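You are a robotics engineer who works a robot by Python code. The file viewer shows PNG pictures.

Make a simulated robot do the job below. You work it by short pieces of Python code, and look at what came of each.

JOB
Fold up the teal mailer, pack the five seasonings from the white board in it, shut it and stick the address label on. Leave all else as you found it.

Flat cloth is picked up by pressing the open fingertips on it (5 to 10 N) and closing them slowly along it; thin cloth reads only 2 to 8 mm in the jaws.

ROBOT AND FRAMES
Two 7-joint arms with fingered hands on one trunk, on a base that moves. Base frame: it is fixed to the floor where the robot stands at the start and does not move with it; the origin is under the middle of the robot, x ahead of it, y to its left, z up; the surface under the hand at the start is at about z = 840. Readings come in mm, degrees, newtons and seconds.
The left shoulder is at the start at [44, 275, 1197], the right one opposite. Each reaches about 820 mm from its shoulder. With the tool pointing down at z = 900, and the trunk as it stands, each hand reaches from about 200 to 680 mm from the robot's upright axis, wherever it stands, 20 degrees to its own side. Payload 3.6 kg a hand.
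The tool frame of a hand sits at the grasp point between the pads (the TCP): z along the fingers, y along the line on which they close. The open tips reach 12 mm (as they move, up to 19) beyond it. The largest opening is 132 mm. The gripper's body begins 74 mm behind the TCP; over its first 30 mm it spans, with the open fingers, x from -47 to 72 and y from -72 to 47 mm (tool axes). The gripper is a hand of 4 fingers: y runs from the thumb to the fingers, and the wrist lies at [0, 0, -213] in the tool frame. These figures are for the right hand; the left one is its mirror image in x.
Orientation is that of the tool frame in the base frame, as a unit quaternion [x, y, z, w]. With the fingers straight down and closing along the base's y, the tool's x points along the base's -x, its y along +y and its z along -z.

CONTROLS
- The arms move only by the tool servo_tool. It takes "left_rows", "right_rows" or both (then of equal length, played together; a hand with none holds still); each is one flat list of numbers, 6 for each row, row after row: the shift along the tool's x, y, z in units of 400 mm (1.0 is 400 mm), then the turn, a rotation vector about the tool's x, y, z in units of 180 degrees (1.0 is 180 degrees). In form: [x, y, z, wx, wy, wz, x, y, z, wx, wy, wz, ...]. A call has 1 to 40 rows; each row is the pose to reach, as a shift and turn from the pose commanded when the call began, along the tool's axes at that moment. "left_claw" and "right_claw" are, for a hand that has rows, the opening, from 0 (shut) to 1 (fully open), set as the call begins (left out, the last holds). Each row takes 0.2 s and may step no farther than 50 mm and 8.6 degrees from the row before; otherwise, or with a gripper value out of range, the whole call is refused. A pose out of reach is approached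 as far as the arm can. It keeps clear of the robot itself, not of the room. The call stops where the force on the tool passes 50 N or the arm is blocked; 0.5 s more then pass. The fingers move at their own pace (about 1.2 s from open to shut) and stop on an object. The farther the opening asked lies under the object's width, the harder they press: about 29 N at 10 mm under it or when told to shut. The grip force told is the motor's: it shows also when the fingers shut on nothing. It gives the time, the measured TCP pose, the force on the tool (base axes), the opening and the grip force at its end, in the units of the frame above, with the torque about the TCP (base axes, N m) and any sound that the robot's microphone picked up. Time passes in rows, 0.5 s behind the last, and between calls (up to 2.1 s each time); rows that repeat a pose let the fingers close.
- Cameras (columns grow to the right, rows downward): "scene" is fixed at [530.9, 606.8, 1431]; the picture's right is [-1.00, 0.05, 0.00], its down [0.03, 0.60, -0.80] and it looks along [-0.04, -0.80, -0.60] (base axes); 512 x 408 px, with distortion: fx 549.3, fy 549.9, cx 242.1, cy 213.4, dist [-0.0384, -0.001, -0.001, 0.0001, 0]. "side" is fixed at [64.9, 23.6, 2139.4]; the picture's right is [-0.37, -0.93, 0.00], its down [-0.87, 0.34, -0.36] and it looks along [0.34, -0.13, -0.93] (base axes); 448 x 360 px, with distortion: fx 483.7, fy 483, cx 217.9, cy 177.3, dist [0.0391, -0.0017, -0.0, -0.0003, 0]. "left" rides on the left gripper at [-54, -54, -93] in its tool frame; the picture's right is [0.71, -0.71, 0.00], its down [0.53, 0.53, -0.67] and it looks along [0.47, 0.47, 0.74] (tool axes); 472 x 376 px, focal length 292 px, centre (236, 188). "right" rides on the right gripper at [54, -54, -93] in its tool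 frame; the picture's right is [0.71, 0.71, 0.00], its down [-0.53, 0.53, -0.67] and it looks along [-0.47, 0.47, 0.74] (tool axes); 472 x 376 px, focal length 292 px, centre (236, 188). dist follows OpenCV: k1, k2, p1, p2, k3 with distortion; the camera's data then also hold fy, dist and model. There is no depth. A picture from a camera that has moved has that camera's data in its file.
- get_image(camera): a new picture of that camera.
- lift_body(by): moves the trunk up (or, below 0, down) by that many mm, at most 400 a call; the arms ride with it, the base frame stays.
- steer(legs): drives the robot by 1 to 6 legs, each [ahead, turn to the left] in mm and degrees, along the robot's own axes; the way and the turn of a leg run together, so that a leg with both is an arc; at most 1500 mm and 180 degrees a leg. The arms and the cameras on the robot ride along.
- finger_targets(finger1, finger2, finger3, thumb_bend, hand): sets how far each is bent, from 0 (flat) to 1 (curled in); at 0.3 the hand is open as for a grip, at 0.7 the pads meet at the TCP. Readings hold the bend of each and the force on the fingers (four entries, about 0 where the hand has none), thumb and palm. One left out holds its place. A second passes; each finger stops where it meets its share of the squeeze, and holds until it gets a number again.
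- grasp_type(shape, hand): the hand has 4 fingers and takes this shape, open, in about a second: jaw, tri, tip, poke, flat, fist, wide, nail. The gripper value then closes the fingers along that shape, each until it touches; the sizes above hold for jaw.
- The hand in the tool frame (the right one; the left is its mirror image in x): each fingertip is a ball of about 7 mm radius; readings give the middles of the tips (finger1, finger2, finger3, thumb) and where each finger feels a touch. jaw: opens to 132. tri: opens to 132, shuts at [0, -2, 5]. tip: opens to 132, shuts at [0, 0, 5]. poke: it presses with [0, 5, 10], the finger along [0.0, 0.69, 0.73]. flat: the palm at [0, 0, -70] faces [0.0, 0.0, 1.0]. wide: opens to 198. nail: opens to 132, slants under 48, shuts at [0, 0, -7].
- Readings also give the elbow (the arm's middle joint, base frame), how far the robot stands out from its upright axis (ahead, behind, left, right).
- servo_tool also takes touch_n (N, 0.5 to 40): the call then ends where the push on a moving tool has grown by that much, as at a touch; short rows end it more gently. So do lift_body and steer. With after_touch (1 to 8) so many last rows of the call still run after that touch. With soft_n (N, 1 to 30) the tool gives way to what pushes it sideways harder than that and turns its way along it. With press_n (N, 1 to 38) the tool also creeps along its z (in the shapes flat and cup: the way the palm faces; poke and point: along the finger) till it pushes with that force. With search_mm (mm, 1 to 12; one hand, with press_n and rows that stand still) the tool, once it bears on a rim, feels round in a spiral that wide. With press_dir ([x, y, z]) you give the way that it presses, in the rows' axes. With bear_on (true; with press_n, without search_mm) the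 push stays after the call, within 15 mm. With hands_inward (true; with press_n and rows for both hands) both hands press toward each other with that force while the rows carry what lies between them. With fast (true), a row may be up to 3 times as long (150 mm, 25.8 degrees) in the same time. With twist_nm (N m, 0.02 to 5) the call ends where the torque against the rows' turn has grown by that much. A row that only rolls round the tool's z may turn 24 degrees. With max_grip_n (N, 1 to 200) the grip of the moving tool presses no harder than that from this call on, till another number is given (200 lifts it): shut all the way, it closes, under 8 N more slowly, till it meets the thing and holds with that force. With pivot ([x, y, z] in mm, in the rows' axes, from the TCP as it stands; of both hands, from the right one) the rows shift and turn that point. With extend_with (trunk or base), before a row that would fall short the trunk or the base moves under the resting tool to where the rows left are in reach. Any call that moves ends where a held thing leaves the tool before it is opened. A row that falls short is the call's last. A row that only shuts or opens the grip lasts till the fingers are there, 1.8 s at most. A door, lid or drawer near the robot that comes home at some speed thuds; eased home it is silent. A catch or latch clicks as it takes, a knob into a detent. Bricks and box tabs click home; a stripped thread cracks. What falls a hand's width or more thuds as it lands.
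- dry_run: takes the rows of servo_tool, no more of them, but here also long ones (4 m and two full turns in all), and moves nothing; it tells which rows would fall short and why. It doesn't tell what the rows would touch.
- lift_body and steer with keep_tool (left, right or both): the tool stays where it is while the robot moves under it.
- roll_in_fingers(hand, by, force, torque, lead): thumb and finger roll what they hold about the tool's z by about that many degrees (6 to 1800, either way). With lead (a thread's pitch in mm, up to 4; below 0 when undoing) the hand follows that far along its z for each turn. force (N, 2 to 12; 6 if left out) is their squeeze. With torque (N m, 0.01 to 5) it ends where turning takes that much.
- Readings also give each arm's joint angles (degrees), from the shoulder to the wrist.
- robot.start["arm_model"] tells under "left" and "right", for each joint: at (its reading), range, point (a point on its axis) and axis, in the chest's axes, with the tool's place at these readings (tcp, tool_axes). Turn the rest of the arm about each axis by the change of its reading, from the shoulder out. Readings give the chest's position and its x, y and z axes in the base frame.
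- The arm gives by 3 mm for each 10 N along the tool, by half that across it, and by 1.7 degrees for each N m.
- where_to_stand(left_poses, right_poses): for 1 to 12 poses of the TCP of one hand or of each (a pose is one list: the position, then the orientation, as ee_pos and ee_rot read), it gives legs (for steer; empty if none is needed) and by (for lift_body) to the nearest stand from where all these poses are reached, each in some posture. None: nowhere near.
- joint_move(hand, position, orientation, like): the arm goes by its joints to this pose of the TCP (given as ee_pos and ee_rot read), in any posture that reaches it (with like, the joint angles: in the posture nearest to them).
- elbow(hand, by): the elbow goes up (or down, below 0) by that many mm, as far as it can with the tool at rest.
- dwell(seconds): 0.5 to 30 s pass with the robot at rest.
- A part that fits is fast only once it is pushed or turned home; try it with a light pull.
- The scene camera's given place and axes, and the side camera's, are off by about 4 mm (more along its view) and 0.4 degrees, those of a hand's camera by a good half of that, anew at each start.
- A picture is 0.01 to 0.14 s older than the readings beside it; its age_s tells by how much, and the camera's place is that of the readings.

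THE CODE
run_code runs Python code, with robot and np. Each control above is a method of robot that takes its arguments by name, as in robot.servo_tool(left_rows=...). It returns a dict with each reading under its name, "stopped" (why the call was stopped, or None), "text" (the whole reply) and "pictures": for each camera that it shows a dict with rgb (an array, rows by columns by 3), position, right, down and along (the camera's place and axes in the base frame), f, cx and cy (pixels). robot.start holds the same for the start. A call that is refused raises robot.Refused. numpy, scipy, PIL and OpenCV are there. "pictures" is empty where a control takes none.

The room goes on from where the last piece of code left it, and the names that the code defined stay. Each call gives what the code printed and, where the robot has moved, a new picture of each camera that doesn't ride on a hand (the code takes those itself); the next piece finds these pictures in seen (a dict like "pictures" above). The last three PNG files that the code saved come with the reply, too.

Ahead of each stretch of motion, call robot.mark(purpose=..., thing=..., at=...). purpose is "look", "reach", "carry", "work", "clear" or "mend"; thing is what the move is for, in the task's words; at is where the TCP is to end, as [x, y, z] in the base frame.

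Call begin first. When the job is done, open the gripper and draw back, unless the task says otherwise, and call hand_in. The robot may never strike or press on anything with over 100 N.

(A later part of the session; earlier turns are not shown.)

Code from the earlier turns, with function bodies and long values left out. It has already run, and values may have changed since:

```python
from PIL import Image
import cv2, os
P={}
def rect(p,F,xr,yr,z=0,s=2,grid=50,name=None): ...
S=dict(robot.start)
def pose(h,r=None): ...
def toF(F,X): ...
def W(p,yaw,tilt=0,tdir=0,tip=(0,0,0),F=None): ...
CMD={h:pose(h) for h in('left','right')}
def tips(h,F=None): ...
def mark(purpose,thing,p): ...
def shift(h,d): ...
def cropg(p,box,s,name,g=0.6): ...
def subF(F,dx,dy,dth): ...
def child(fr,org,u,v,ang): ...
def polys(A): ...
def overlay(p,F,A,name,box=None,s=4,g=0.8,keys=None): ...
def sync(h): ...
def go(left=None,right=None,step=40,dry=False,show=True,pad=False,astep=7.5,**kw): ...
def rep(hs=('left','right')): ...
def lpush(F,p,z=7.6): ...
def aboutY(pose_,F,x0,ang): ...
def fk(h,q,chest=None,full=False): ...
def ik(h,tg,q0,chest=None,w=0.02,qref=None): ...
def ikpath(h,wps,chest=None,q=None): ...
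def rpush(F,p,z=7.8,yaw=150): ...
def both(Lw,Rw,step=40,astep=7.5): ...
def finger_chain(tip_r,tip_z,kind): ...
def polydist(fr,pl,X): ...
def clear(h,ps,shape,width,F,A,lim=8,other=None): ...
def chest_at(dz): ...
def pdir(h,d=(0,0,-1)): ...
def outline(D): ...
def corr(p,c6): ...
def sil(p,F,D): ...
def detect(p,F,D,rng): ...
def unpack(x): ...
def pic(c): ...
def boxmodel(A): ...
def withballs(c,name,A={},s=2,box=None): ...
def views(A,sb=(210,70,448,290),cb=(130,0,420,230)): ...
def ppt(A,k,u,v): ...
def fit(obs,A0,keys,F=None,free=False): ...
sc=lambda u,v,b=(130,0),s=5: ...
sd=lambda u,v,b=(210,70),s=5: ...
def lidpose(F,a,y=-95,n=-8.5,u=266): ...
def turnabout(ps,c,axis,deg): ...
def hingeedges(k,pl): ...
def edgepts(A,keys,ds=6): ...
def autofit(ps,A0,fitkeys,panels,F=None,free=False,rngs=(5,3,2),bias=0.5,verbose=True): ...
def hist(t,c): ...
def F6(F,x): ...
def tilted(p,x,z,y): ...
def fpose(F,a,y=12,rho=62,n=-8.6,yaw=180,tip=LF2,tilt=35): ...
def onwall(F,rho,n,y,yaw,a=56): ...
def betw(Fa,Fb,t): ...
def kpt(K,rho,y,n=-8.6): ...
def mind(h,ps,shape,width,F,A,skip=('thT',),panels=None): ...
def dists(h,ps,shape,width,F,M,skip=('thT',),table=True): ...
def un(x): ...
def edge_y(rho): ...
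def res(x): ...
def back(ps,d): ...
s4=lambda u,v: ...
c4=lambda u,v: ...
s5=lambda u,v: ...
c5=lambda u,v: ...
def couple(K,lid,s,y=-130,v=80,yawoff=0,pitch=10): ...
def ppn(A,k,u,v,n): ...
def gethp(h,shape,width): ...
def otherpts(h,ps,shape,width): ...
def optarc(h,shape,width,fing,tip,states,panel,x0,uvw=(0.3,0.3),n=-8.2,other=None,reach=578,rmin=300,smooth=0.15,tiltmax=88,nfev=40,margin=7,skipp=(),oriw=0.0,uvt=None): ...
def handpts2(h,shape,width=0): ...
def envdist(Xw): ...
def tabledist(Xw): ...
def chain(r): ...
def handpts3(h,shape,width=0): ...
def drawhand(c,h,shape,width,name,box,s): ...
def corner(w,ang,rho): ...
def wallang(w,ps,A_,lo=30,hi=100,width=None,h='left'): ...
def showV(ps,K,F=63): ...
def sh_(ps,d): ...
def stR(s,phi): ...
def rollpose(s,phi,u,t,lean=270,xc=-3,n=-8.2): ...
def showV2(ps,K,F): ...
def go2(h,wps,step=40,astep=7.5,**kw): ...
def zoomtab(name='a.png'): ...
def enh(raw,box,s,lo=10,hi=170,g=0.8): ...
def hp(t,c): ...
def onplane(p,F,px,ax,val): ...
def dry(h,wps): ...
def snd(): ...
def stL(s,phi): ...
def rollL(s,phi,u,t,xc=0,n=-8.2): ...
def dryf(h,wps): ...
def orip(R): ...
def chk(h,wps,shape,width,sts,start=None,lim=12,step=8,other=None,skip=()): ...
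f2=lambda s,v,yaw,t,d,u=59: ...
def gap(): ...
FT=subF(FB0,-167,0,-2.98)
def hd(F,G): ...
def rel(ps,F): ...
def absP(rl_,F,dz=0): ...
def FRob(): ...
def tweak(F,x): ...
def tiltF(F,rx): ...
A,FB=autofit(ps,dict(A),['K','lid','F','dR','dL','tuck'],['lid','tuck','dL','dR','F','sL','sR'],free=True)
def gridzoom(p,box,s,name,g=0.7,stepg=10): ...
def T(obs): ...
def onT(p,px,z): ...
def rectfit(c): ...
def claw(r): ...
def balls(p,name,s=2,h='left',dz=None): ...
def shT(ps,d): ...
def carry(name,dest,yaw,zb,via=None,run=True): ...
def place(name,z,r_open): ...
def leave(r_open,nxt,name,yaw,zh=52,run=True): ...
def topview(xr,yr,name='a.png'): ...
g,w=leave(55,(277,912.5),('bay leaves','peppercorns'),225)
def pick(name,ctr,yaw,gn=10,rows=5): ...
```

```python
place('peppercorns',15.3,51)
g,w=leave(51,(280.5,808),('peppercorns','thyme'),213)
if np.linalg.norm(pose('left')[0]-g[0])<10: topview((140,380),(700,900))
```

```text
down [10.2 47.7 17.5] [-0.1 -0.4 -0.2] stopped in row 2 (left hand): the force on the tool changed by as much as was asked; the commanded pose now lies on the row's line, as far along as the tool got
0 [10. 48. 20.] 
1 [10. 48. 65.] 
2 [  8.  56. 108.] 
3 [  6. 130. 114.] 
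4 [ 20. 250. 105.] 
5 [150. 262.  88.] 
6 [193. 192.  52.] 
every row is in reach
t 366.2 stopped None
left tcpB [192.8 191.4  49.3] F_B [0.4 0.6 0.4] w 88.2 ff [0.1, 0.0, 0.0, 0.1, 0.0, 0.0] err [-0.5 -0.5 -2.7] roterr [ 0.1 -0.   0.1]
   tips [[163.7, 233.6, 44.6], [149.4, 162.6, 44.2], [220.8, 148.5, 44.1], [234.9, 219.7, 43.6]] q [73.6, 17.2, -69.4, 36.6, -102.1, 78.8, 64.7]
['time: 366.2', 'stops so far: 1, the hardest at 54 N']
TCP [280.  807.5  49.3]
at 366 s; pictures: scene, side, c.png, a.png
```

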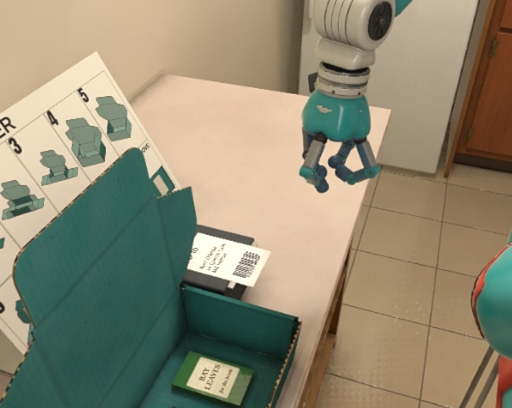

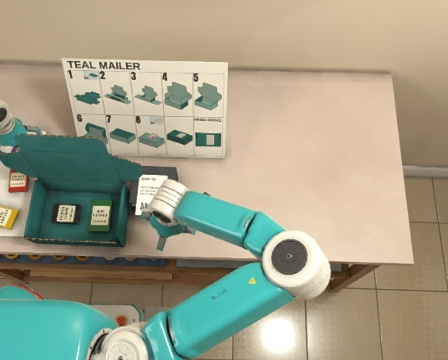

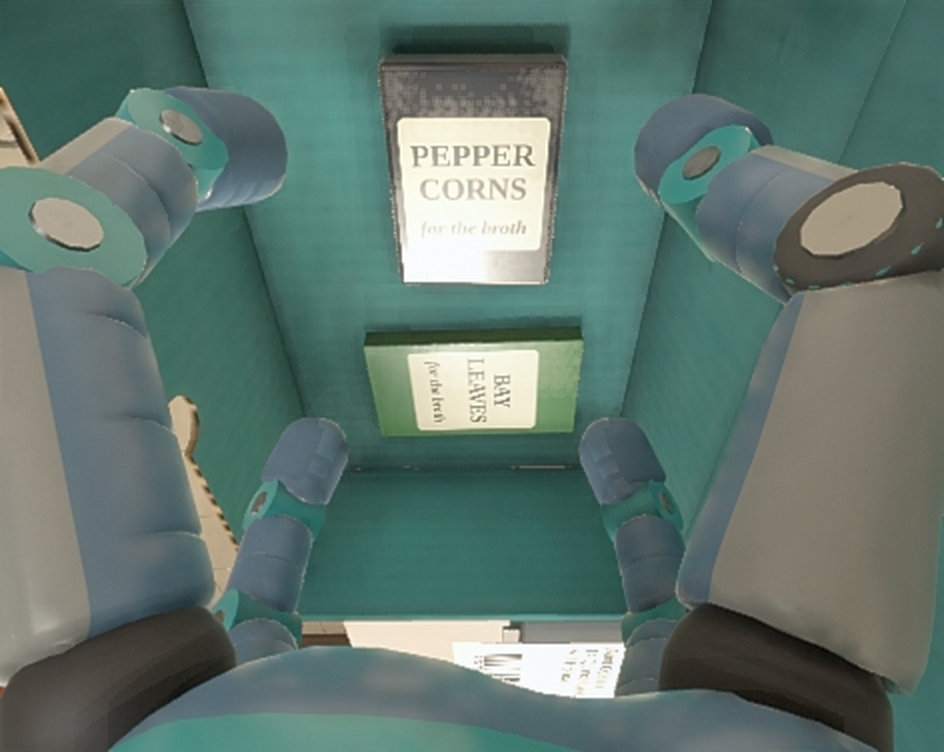

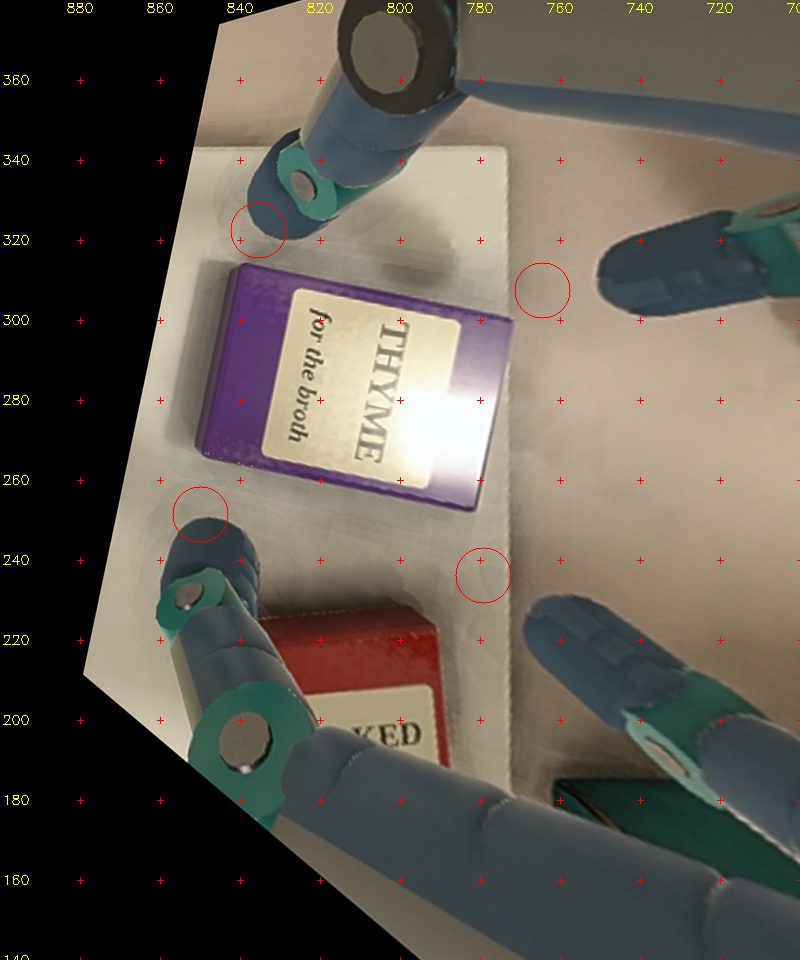

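```python
if pick('thyme',(283,809.9),213):
    w=carry('thyme',(10.5,47.5),225,13.4,via=[(185,215,62),(135,268,92),(18,255,114)])
    pic('left'); withballs('left','c.png',A,2)
```

```text
touch [284.3 809.6  24.3] [0.0, 0.3, 0.6, 0.0, 0.0, 0.1]
t 370.4 stopped None
left tcpB [197.1 193.8  24. ] F_B [-0.9 -0.1  3.4] w 69.5 ff [8.8, 9.4, 9.6, 0.2, 8.0, 0.1] err [-0.1 -0.   1. ] roterr [0. 0. 0.]
   tips [[174.1, 227.6, 19.7], [163.8, 171.6, 19.3], [220.1, 159.3, 18.7], [232.0, 217.1, 19.2]] q [72.9, 12.7, -69.6, 27.1, -101.9, 75.6, 59.5]
  >> left_touch: [[-37.9, -2.9, 4.9], [3.6, 37.5, 6.3], [38.7, 2.9, 5.1], [-3.8, -39.3, 4.9]]
10.4
0 [197. 194.  37.] 
1 [185. 215.  62.] 
2 [135. 268.  92.] 
3 [ 18. 255. 114.] 
4 [  8. 125. 120.] 
5 [ 11.  50. 100.] 
6 [10. 48. 32.] 
every row is in reach
t 374.0 stopped None
left tcpB [ 9.1 47.2 33.9] F_B [ 0.5 -0.3 -0.2] w 69.4 ff [8.6, 8.8, 9.0, 0.0, 8.3, 0.0] err [-1.4 -0.3  1.5] roterr [ 0.   0.  -0.4]
   tips [[-19.8, 76.1, 29.5], [-19.6, 18.9, 27.9], [38.1, 17.5, 28.7], [39.1, 76.5, 29.0]] q [66.9, 17.3, -75.7, 84.9, -112.1, 84.0, 122.8]
  >> left_touch: [[-36.7, -3.6, 4.9], [3.0, 36.5, 4.8], [39.1, 2.4, 5.2], [-3.1, -38.8, 4.6]]
['time: 374.0', 'stops so far: 1, the hardest at 54 N']
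at 374 s; pictures: scene, side, c.png
```

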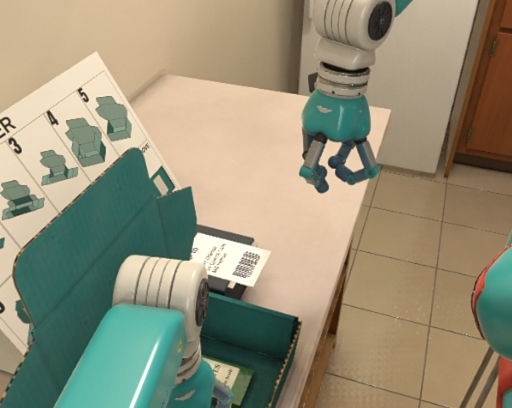

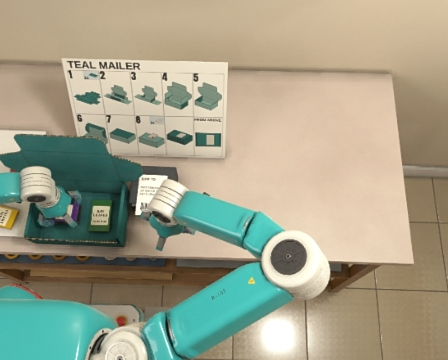

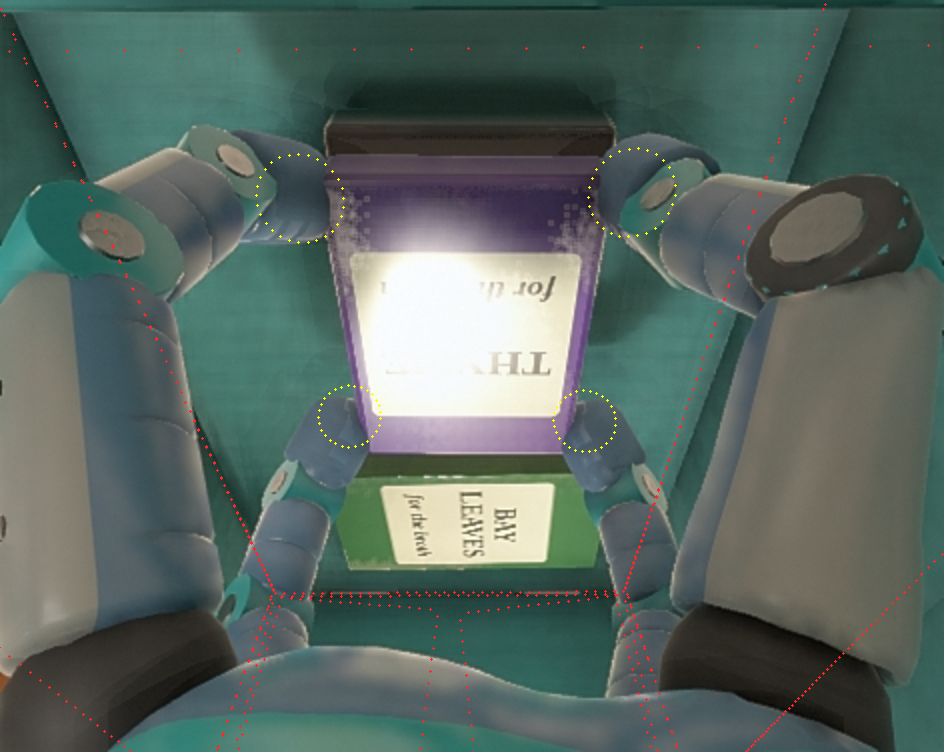

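```python
import inspect
print(A); rep()
pic('left');pic('side');pic('scene')
enh(P['left'],(0,0,472,376),2,0,255,0.7).save('a.png')
enh(P['side'],(0,100,200,270),6,0,255,0.8).save('b.png')
enh(P['scene'],(0,100,330,408),3,0,255,0.8).save('c.png')
```

```text
{'K': np.float64(83.82665089898518), 'lid': np.float64(0.2136815267211819), 'F': np.float64(85.12997223837583), 'tuck': np.float64(-1.2506732790085688), 'dR': np.float64(5.688408213544572), 'eFR': 90, 'eKR': 90, 'eKL': 90, 'eFL': 90, 'sR': 90, 'rR': 86, 'iR': 95, 'sL': 90, 'rL': 86, 'iL': 95, 'dL': np.float64(-0.6159226431200956)}
t 374.0 stopped None
left tcpB [ 9.1 47.2 33.9] F_B [ 0.5 -0.3 -0.2] w 69.4 ff [8.6, 8.8, 9.0, 0.0, 8.3, 0.0] err [-1.4 -0.3  1.5] roterr [ 0.   0.  -0.4]
   tips [[-19.8, 76.1, 29.5], [-19.6, 18.9, 27.9], [38.1, 17.5, 28.7], [39.1, 76.5, 29.0]] q [66.9, 17.3, -75.7, 84.9, -112.1, 84.0, 122.8]
right tcpB [ -62.2 -258.1  188.8] F_B [-0.8 -0.5 -0.7] w 0.0 ff [0.0, 0.0, 0.0, 0.0, 0.1, 0.1] err [-1.1 -1.9 -1.7] roterr [0. 0. 0.]
   tips [[-67.8, -279.8, 212.6], [-81.9, -257.5, 215.6], [-58.8, -242.5, 217.7], [-62.8, -256.7, 184.1]] q [100.9, 86.4, -108.5, 135.3, -84.5, 58.6, 78.0]
  >> left_touch: [[-36.7, -3.6, 4.9], [3.0, 36.5, 4.8], [39.1, 2.4, 5.2], [-3.1, -38.8, 4.6]]
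at 374 s; pictures: a.png, b.png, c.png
```

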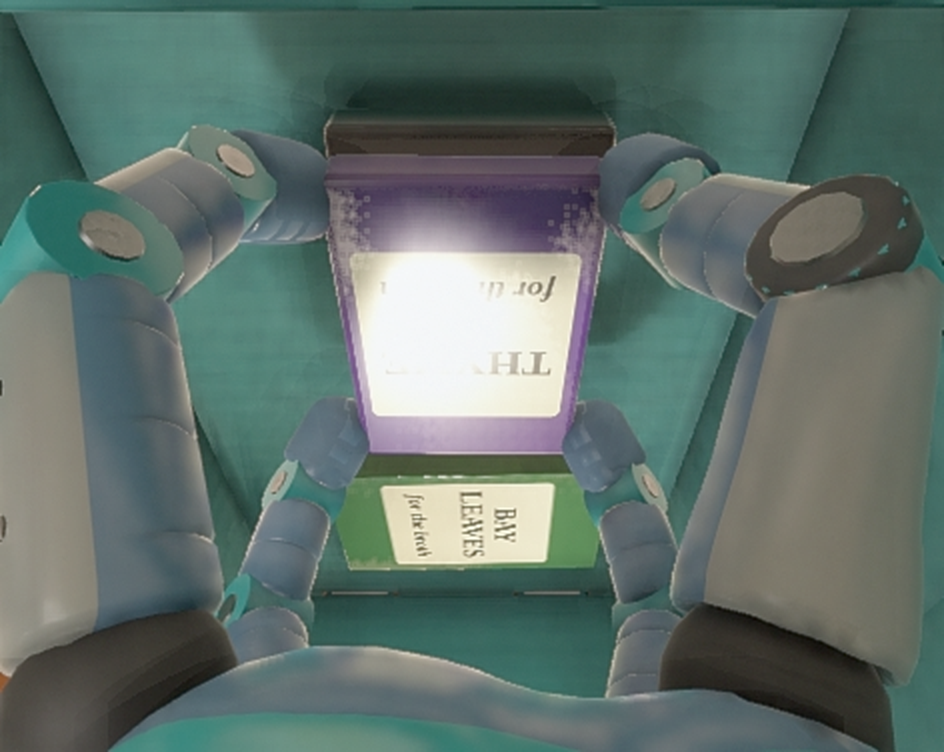

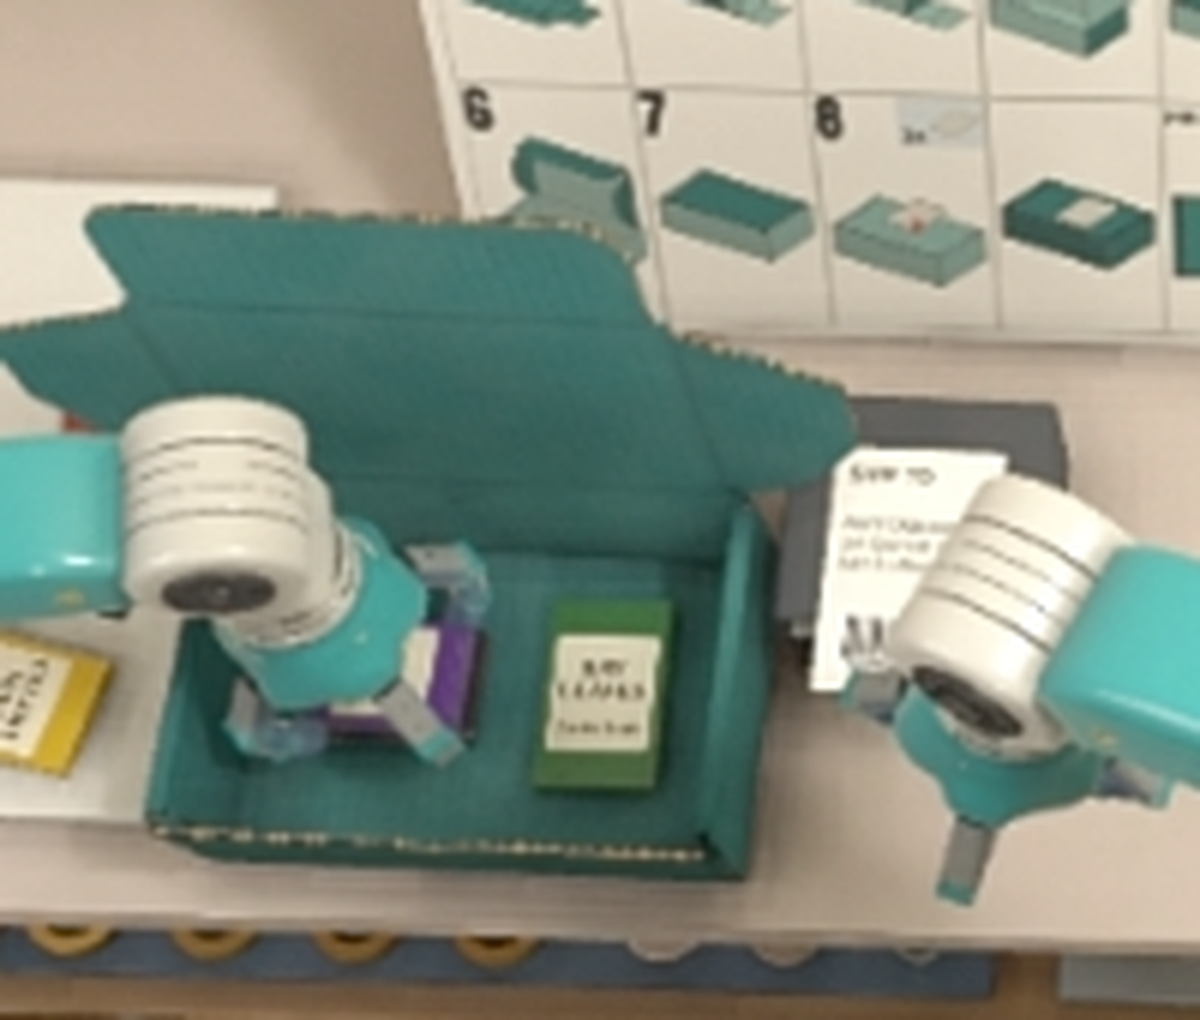

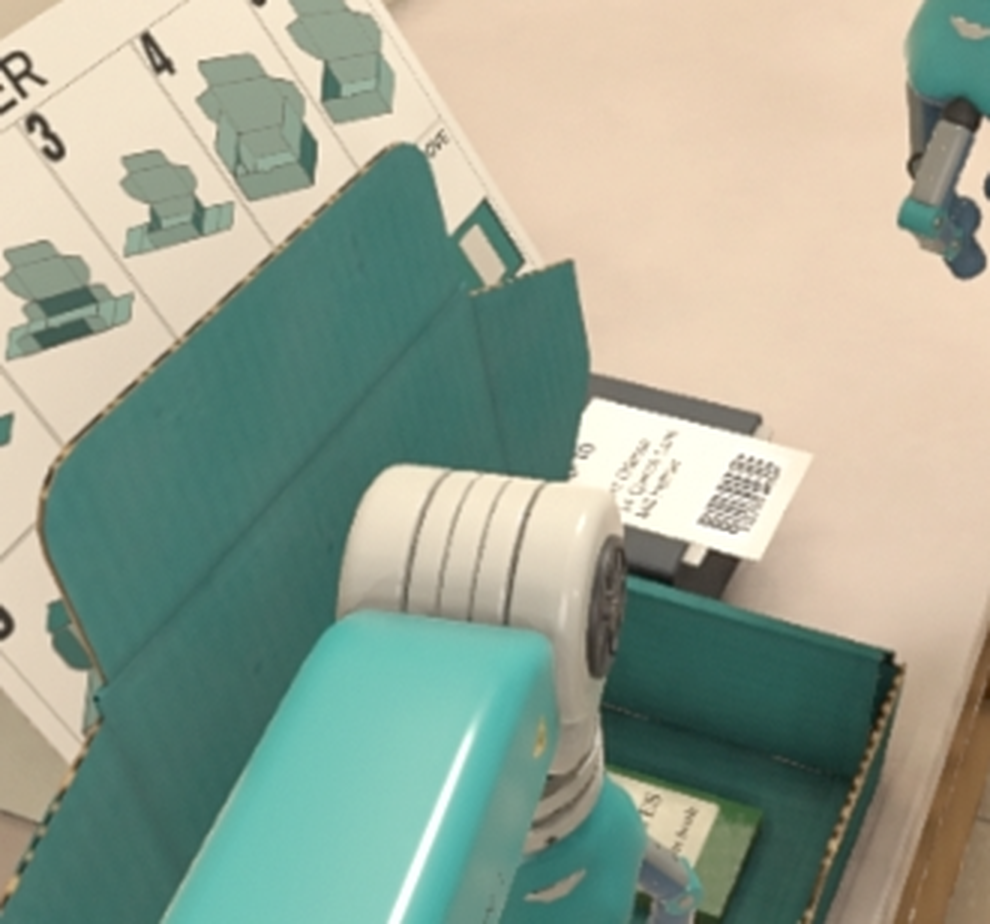

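```python
place('thyme',25.7,50)
g,w=leave(55,(81.2,838.7),('thyme','celery seed'),212,run=False)
```

```text
down [ 9.6 47.3 28.2] [ 0.5 -0.4  2.6] None
0 [10. 48. 29.] 
1 [10. 48. 65.] 
2 [  8.  56. 108.] 
3 [  6. 130. 114.] 
4 [ -6. 205. 100.] 
5 [ -6. 220.  52.] 
every row is in reach
at 375 s; pictures: scene, side
```

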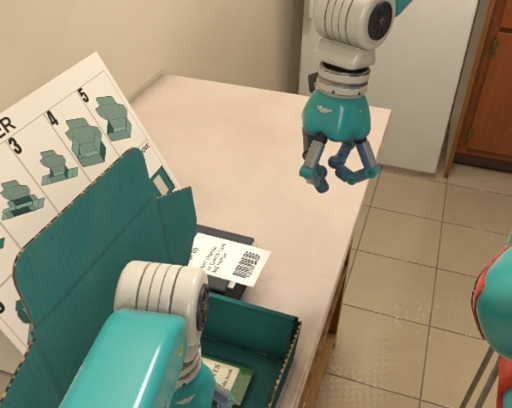

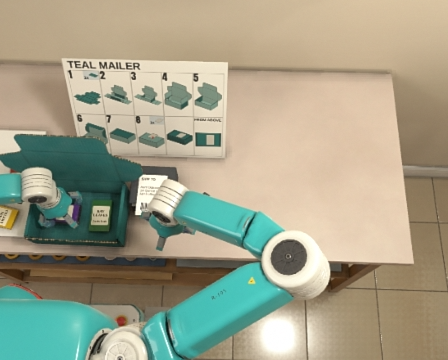

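```python
g,w=leave(55,(81.2,838.7),('thyme','celery seed'),212)
topview((0,170),(750,930))
```

```text
0 [10. 48. 29.] 
1 [10. 48. 65.] 
2 [  8.  56. 108.] 
3 [  6. 130. 114.] 
4 [ -6. 205. 100.] 
5 [ -6. 220.  52.] 
every row is in reach
t 378.8 stopped None
left tcpB [ -9.1 221.3  52.2] F_B [0.5 0.1 0.2] w 92.9 ff [0.1, 0.1, 0.1, 0.0, 0.0, 0.1] err [-2.8  0.9  0.2] roterr [-0.1  0.1 -0.2]
   tips [[-38.6, 267.0, 46.7], [-55.5, 192.3, 48.0], [20.3, 175.2, 47.9], [37.0, 250.9, 46.6]] q [58.9, 47.6, -72.0, 109.5, -110.1, 82.8, 103.8]
['time: 378.8', 'stops so far: 1, the hardest at 54 N']
TCP [ 78.4 839.6  52.2]
at 379 s; pictures: scene, side, c.png, a.png
```

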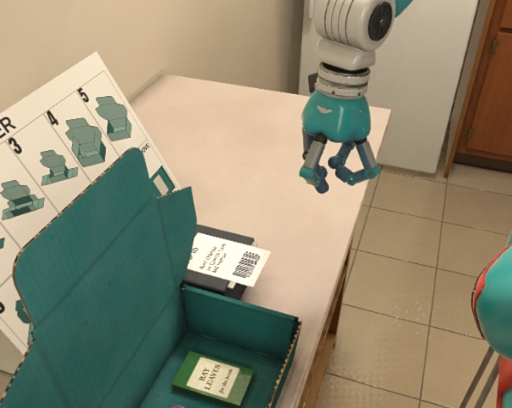

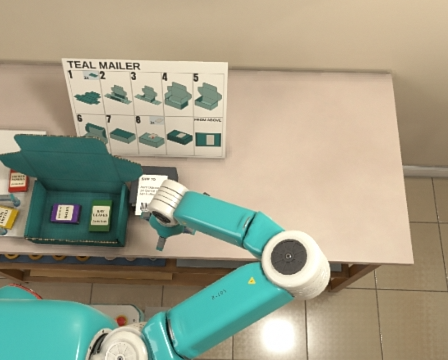

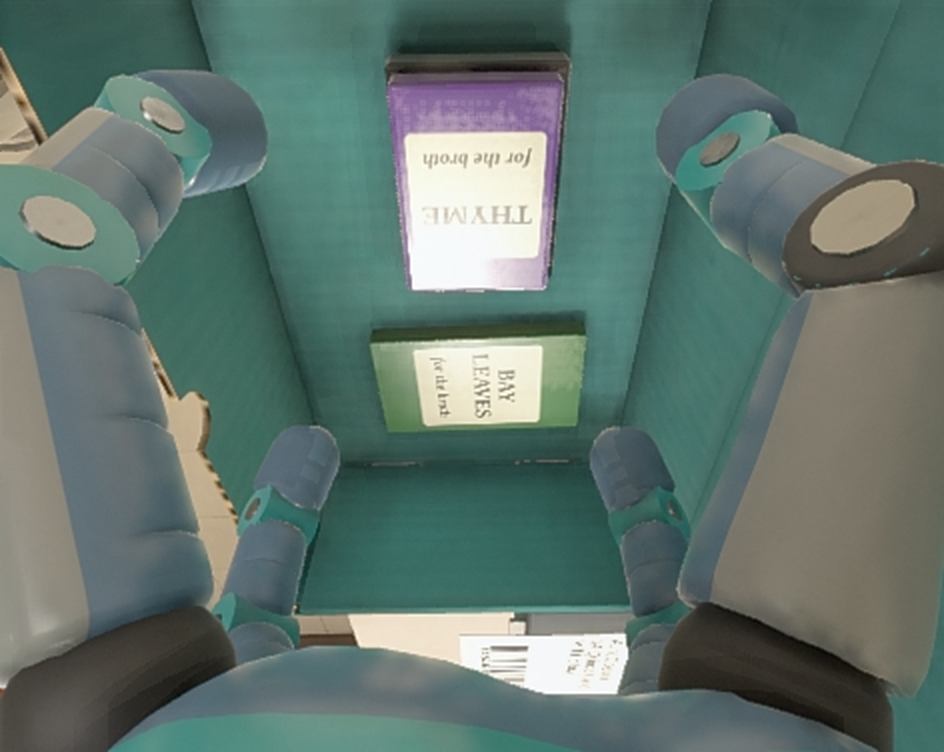

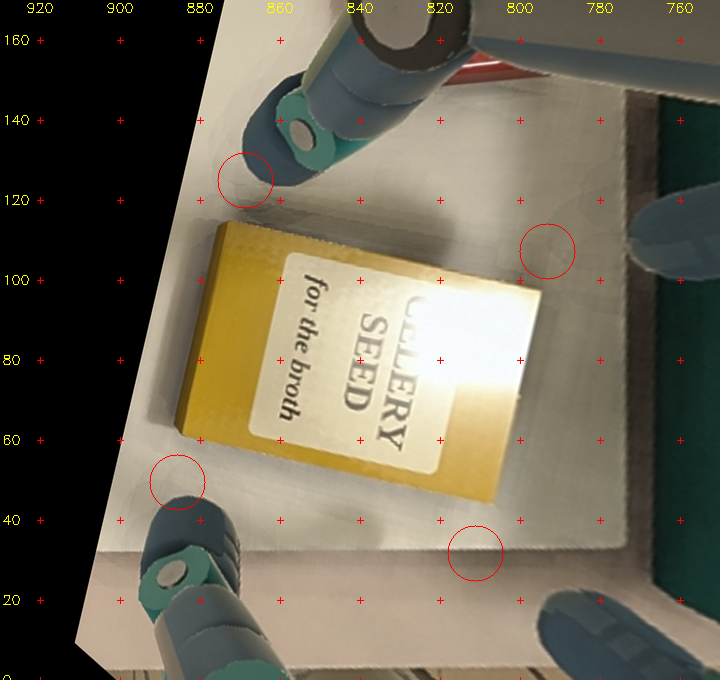

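```python
ok=pick('celery seed',(79.3,839.8),212); print(ok)
pic('left'); enh(P['left'],(0,0,472,376),2,0,255,0.7).save('a.png')
if ok: w=carry('celery seed',(10,-48),135,13.2,run=False)
```

```text
touch [ 80.1 837.7  24.1] [1.7, 0.2, 0.6, 0.1, 0.0, 0.0]
t 383.2 stopped None
left tcpB [ -8.1 221.3  23.9] F_B [-1.1 -0.2  2.6] w 75.5 ff [8.5, 9.4, 9.1, 0.0, 7.3, 0.1] err [-0.2 -0.   0.8] roterr [0. 0. 0.]
   tips [[-30.1, 257.4, 18.5], [-45.3, 197.0, 19.9], [15.4, 184.2, 19.2], [31.1, 246.0, 18.1]] q [56.6, 46.0, -73.5, 106.7, -112.9, 80.3, 102.7]
  >> left_touch: [[-41.1, -2.8, 5.6], [2.5, 42.1, 6.2], [42.0, 2.3, 5.5], [-2.6, -43.1, 5.2]]
9.7
True
0 [ -8. 221.  37.] 
1 [ -8. 213.  85.] 
2 [  8. 125. 120.] dL/cam:3 rL/f3T:9 sL/f3T:9
3 [ 10. -23. 110.] lid/cam:-12 dL/cam:-6 tuck/cam:-1
4 [ 10. -44.  78.] lid/cam:-15 tuck/cam:8
5 [ 10. -48.  32.] lid/cam:-18
every row is in reach
at 383 s; pictures: scene, side, a.png
```

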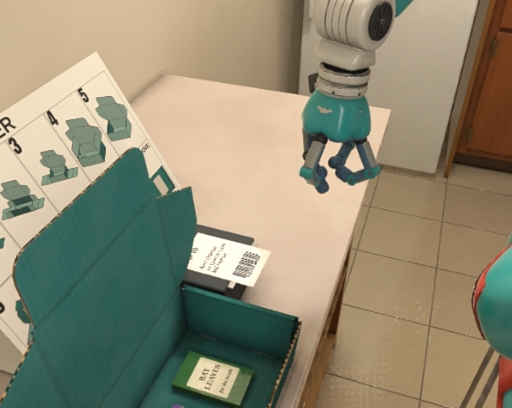

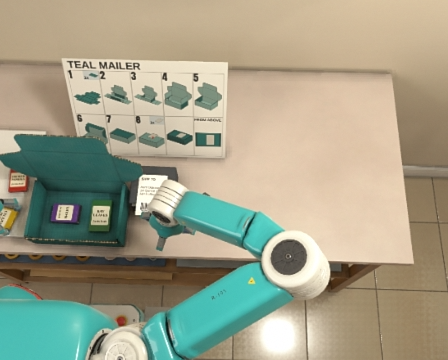

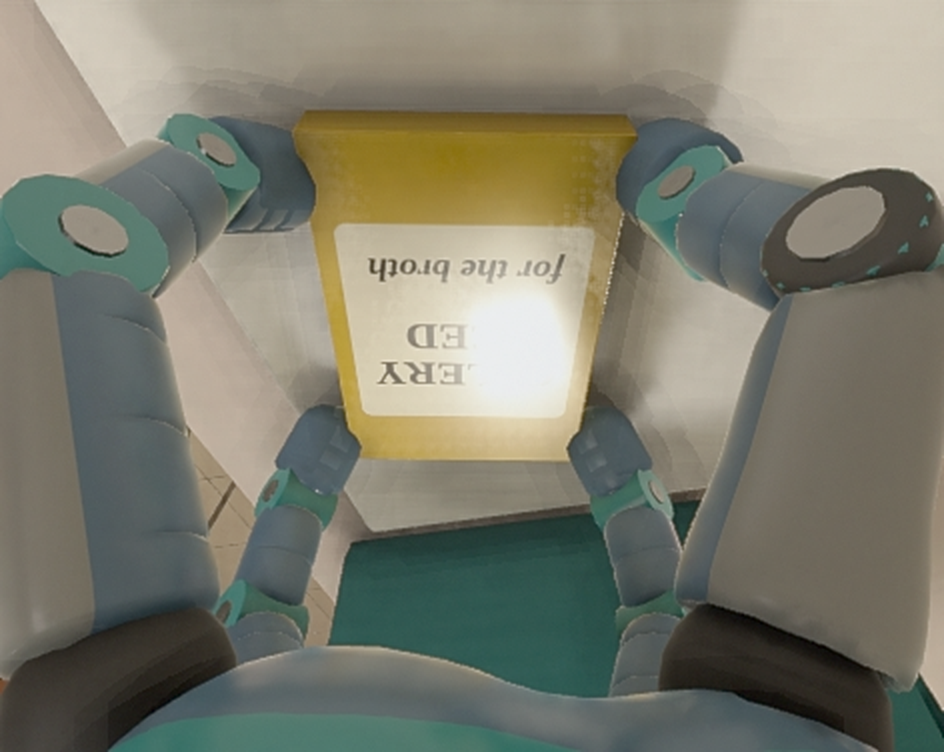

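```python
w=carry('celery seed',(10,-47),225,13.2,run=True)
pic('left'); enh(P['left'],(0,0,472,376),2,0,255,0.7).save('a.png')
pic('side');enh(P['side'],(0,100,200,270),6,0,255,0.8).save('b.png')
```

```text
0 [ -8. 221.  37.] 
1 [ -8. 213.  85.] 
2 [  8. 125. 120.] 
3 [ 10. -22. 110.] 
4 [ 10. -43.  78.] 
5 [ 10. -47.  32.] 
every row is in reach
t 386.6 stopped None
left tcpB [ 10.9 -46.4  31.9] F_B [-0.3 -0.3  0. ] w 75.0 ff [8.2, 9.2, 9.6, 0.0, 7.7, 0.0] err [ 0.9  0.6 -0.3] roterr [-0.1 -0.5  0.2]
   tips [[-18.4, -16.1, 26.2], [-19.9, -78.4, 27.4], [42.1, -77.4, 27.5], [43.8, -13.7, 26.6]] q [72.0, -0.2, -75.6, 64.3, -111.5, 82.5, 121.2]
  >> left_touch: [[-39.7, -3.4, 5.5], [2.7, 40.2, 4.0], [41.3, 3.3, 5.3], [-3.6, -43.3, 4.5]]
['time: 386.6', 'stops so far: 1, the hardest at 54 N']
at 387 s; pictures: scene, side, a.png, b.png
```

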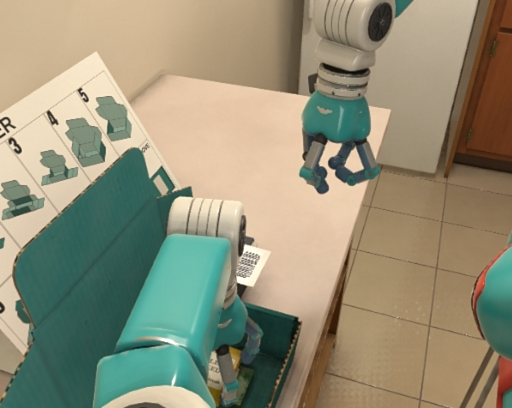

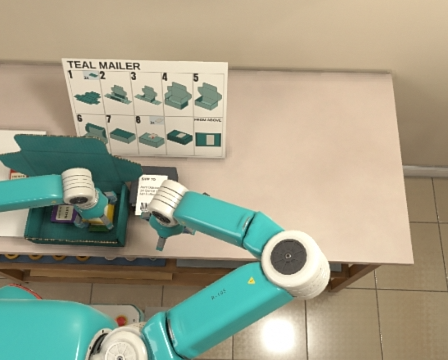

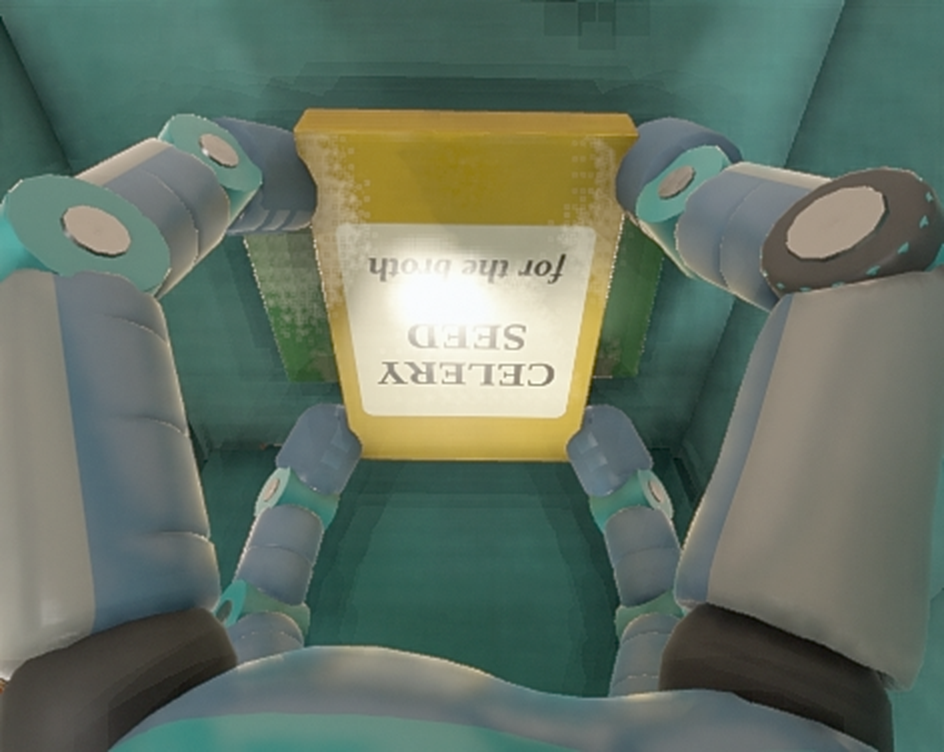

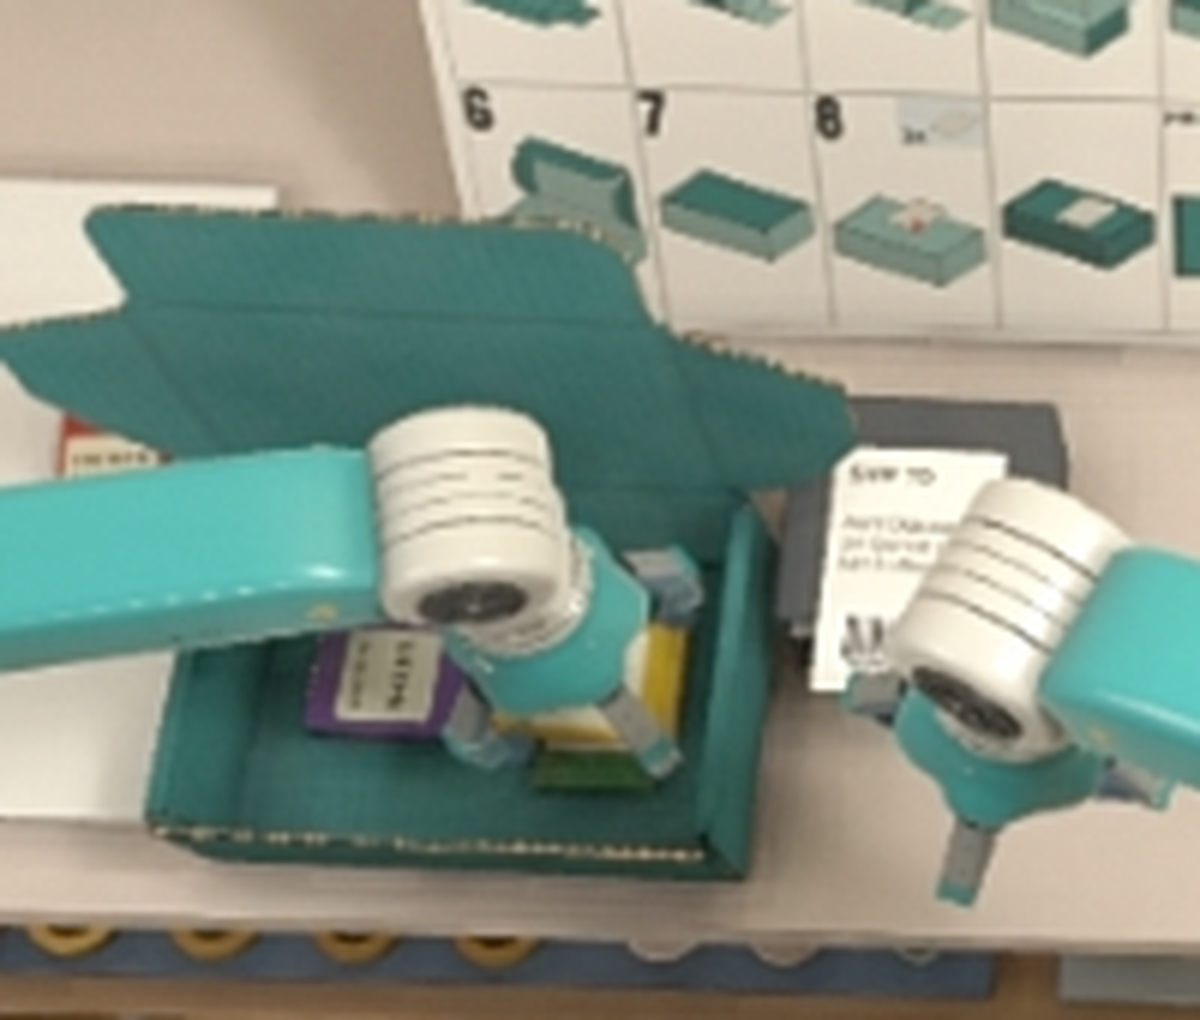

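```python
place('celery seed',25.5,55)
c=toF(FB,CMD['left'][0]); print(c)
g=W([186,853,50],185,F=FT); t=toF(FB,g[0]); print(t)
w1=[shift('left',[0,0,0.5]),shift('left',[0,0,3]),W([c[0],c[1]+6,65],225)+(35,),W([c[0]-2,c[1]+40,108],224)+(45,),W([6,130,114],216)+(45,)]
w2=[W([12,240,108],205)+(45,),W([50,265,95],195)+(45,),W([90,255,78],187)+(45,),g+(35,)]
chk('left',w1[1:],'jaw',96,A,lim=12,skip=('table','base'))
chk('left',w2+[shT(g,[0,0,-26])],'jaw',132,A,lim=16,start=w1[-1][:2],skip=('table','base'))
print(dryf('left',w1+w2+[shT(g,[0,0,-26])]))
```

```text
down [  9.9 -47.4  25.7] [ 0.4 -1.4  0.3] None
[ 10.  -47.   25.5]
[ 98.4 235.9  50. ]
0 [ 10. -47.  28.] 
1 [ 10. -41.  65.] 
2 [  8.  -7. 108.] 
3 [  6. 130. 114.] 
0 [ 12. 240. 108.] 
1 [ 50. 265.  95.] 
2 [ 90. 255.  78.] 
3 [ 98. 236.  50.] dL/body:14
4 [ 98. 236.  24.] dL/body:11
every row is in reach
at 388 s; pictures: scene, side
```

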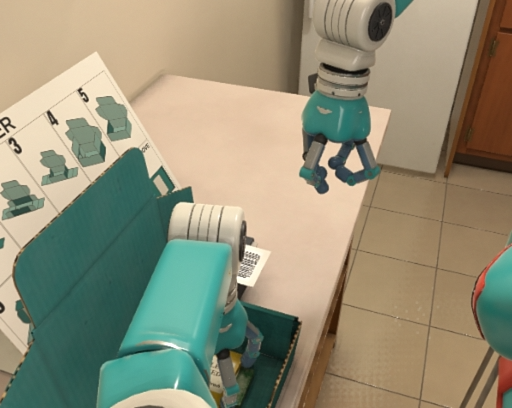

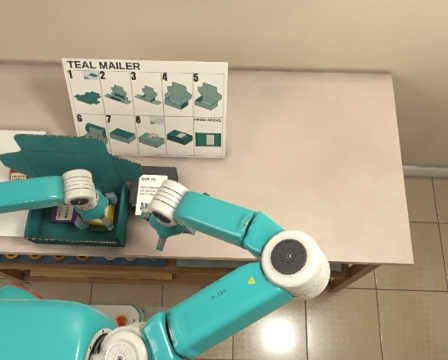

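```python
mark('clear','celery seed',w1[3][0]); go(left=w1[:4],left_claw=claw(55),show=False)
pic('left'); enh(P['left'],(0,0,472,376),2,0,255,0.7).save('c.png')
mark('reach','smoked paprika',shT(g,[0,0,-26])[0]); go(left=w1[4:]+w2,left_claw=1.0); snd()
topview((100,280),(750,930))
enh(P['left'],(0,0,472,376),2,0,255,0.7).save('b.png')
```

```text
t 392.8 stopped None
left tcpB [ 98.8 235.4  52.3] F_B [-0.2 -0.4 -0.5] w 131.5 ff [0.1, 0.0, 0.0, 0.0, 0.1, 0.0] err [ 0.4 -0.5  2.3] roterr [ 0.1 -0.2  0.2]
   tips [[91.2, 307.9, 47.7], [26.1, 227.8, 47.0], [106.1, 163.3, 47.3], [171.5, 243.0, 48.2]] q [65.0, 40.5, -71.9, 82.4, -104.3, 79.7, 58.5]
['time: 392.8', 'stops so far: 1, the hardest at 54 N']
TCP [186.4 852.5  52.3]
at 393 s; pictures: scene, side, c.png, a.png, b.png
```

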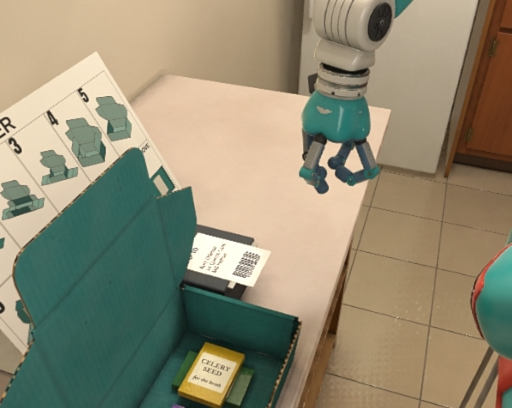

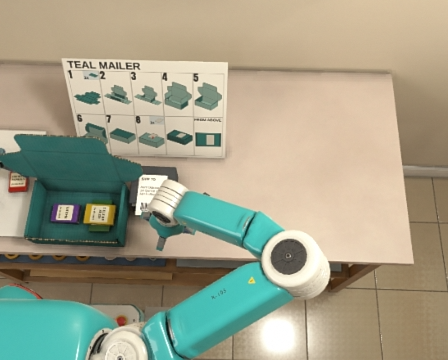

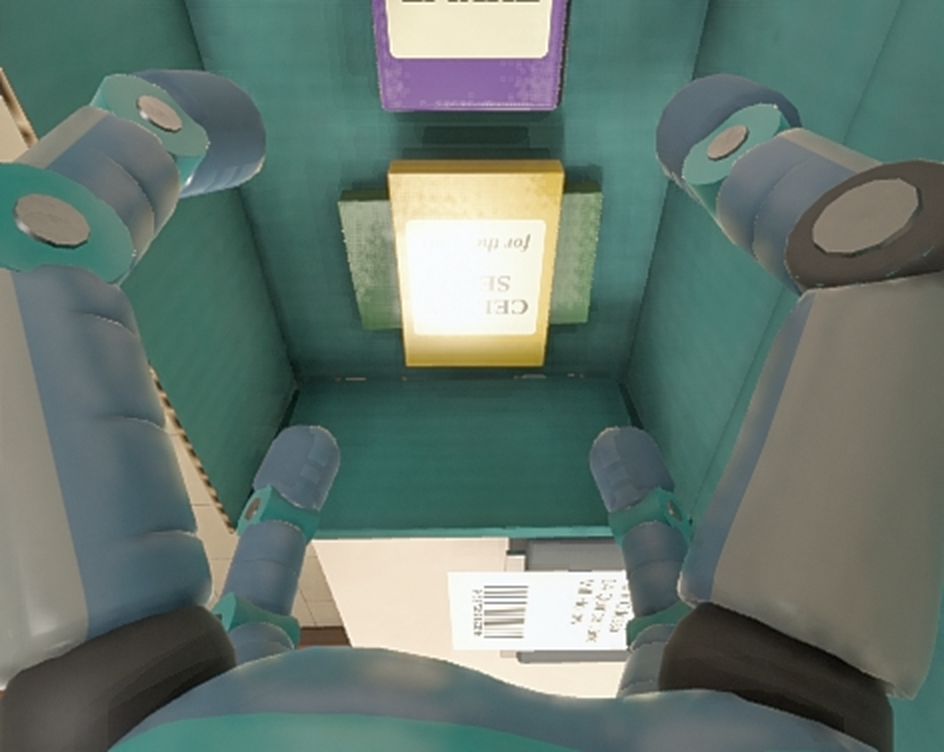

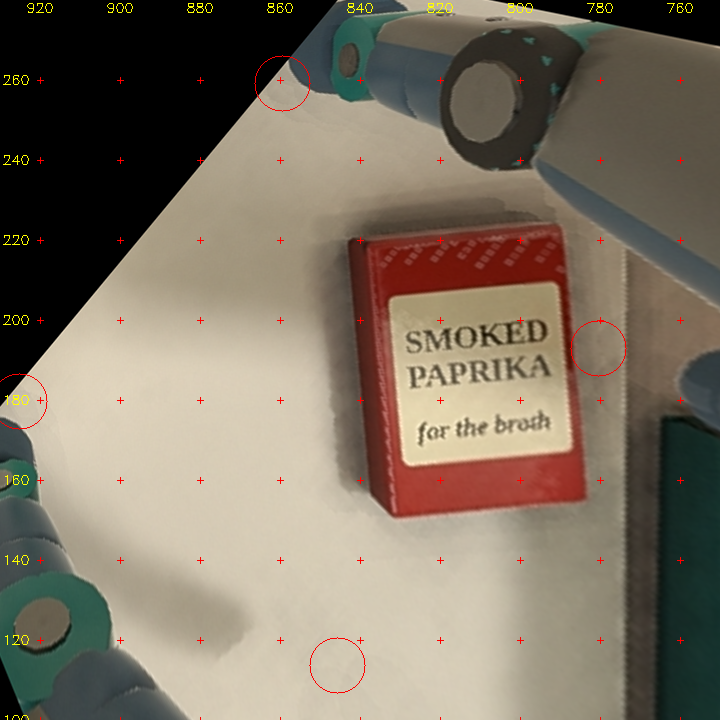

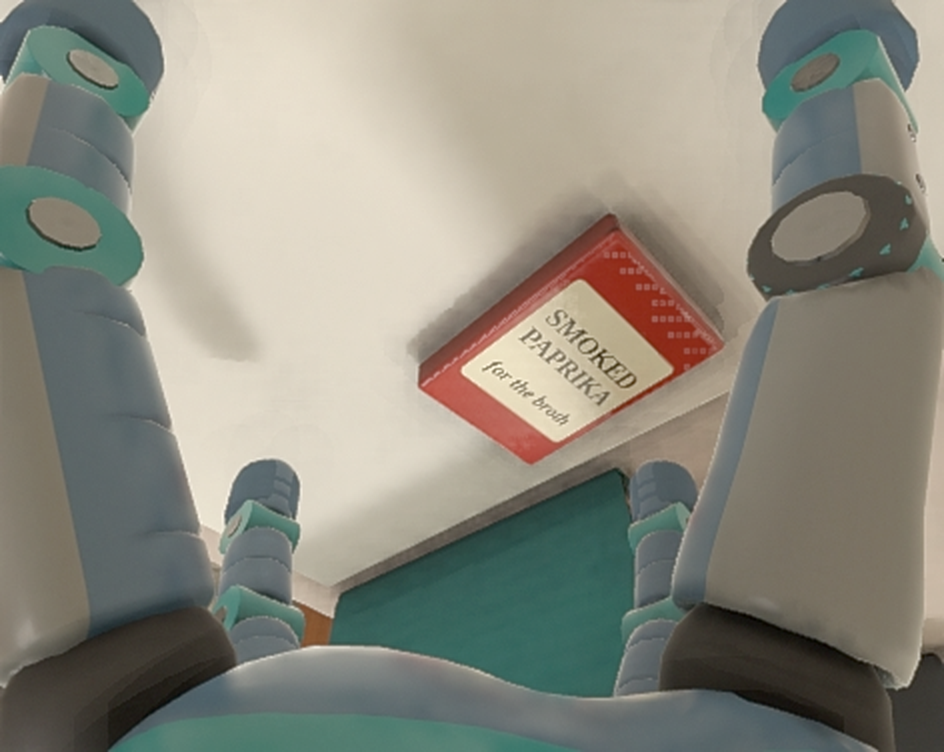

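```python
e=toF(FT,pose('left')[0])-toF(FT,CMD['left'][0]); print(e)
ok=pick('smoked paprika',(183.8,849.2),185,rows=8); print(ok)
pic('left'); enh(P['left'],(0,0,472,376),2,0,255,0.7).save('a.png')
topview((100,280),(750,930),'b.png')
```

```text
[ 0.4 -0.5  2.3]
touch [183.2 849.8  23.1] [0.4, 1.3, 0.6, 0.1, 0.4, 0.0]
t 397.3 stopped None
left tcpB [ 95.5 233.6  24.6] F_B [-0.3 -0.   4.5] w 86.7 ff [1.4, 1.6, 1.5, 0.0, 0.0, 0.1] err [-0.1 -0.   1.4] roterr [0. 0. 0.]
   tips [[89.6, 280.7, 19.6], [47.7, 228.7, 18.9], [101.2, 186.2, 19.6], [146.2, 238.8, 20.2]] q [63.1, 38.7, -73.1, 80.4, -106.2, 77.2, 58.5]
  >> left_touch: [[-47.3, 1.1, 13.1], [0.0, 50.2, 13.0], [49.8, 0.3, 12.9], -]
0.1
False
TCP [183.2 850.8  24.6]
at 398 s; pictures: scene, side, a.png, b.png
```

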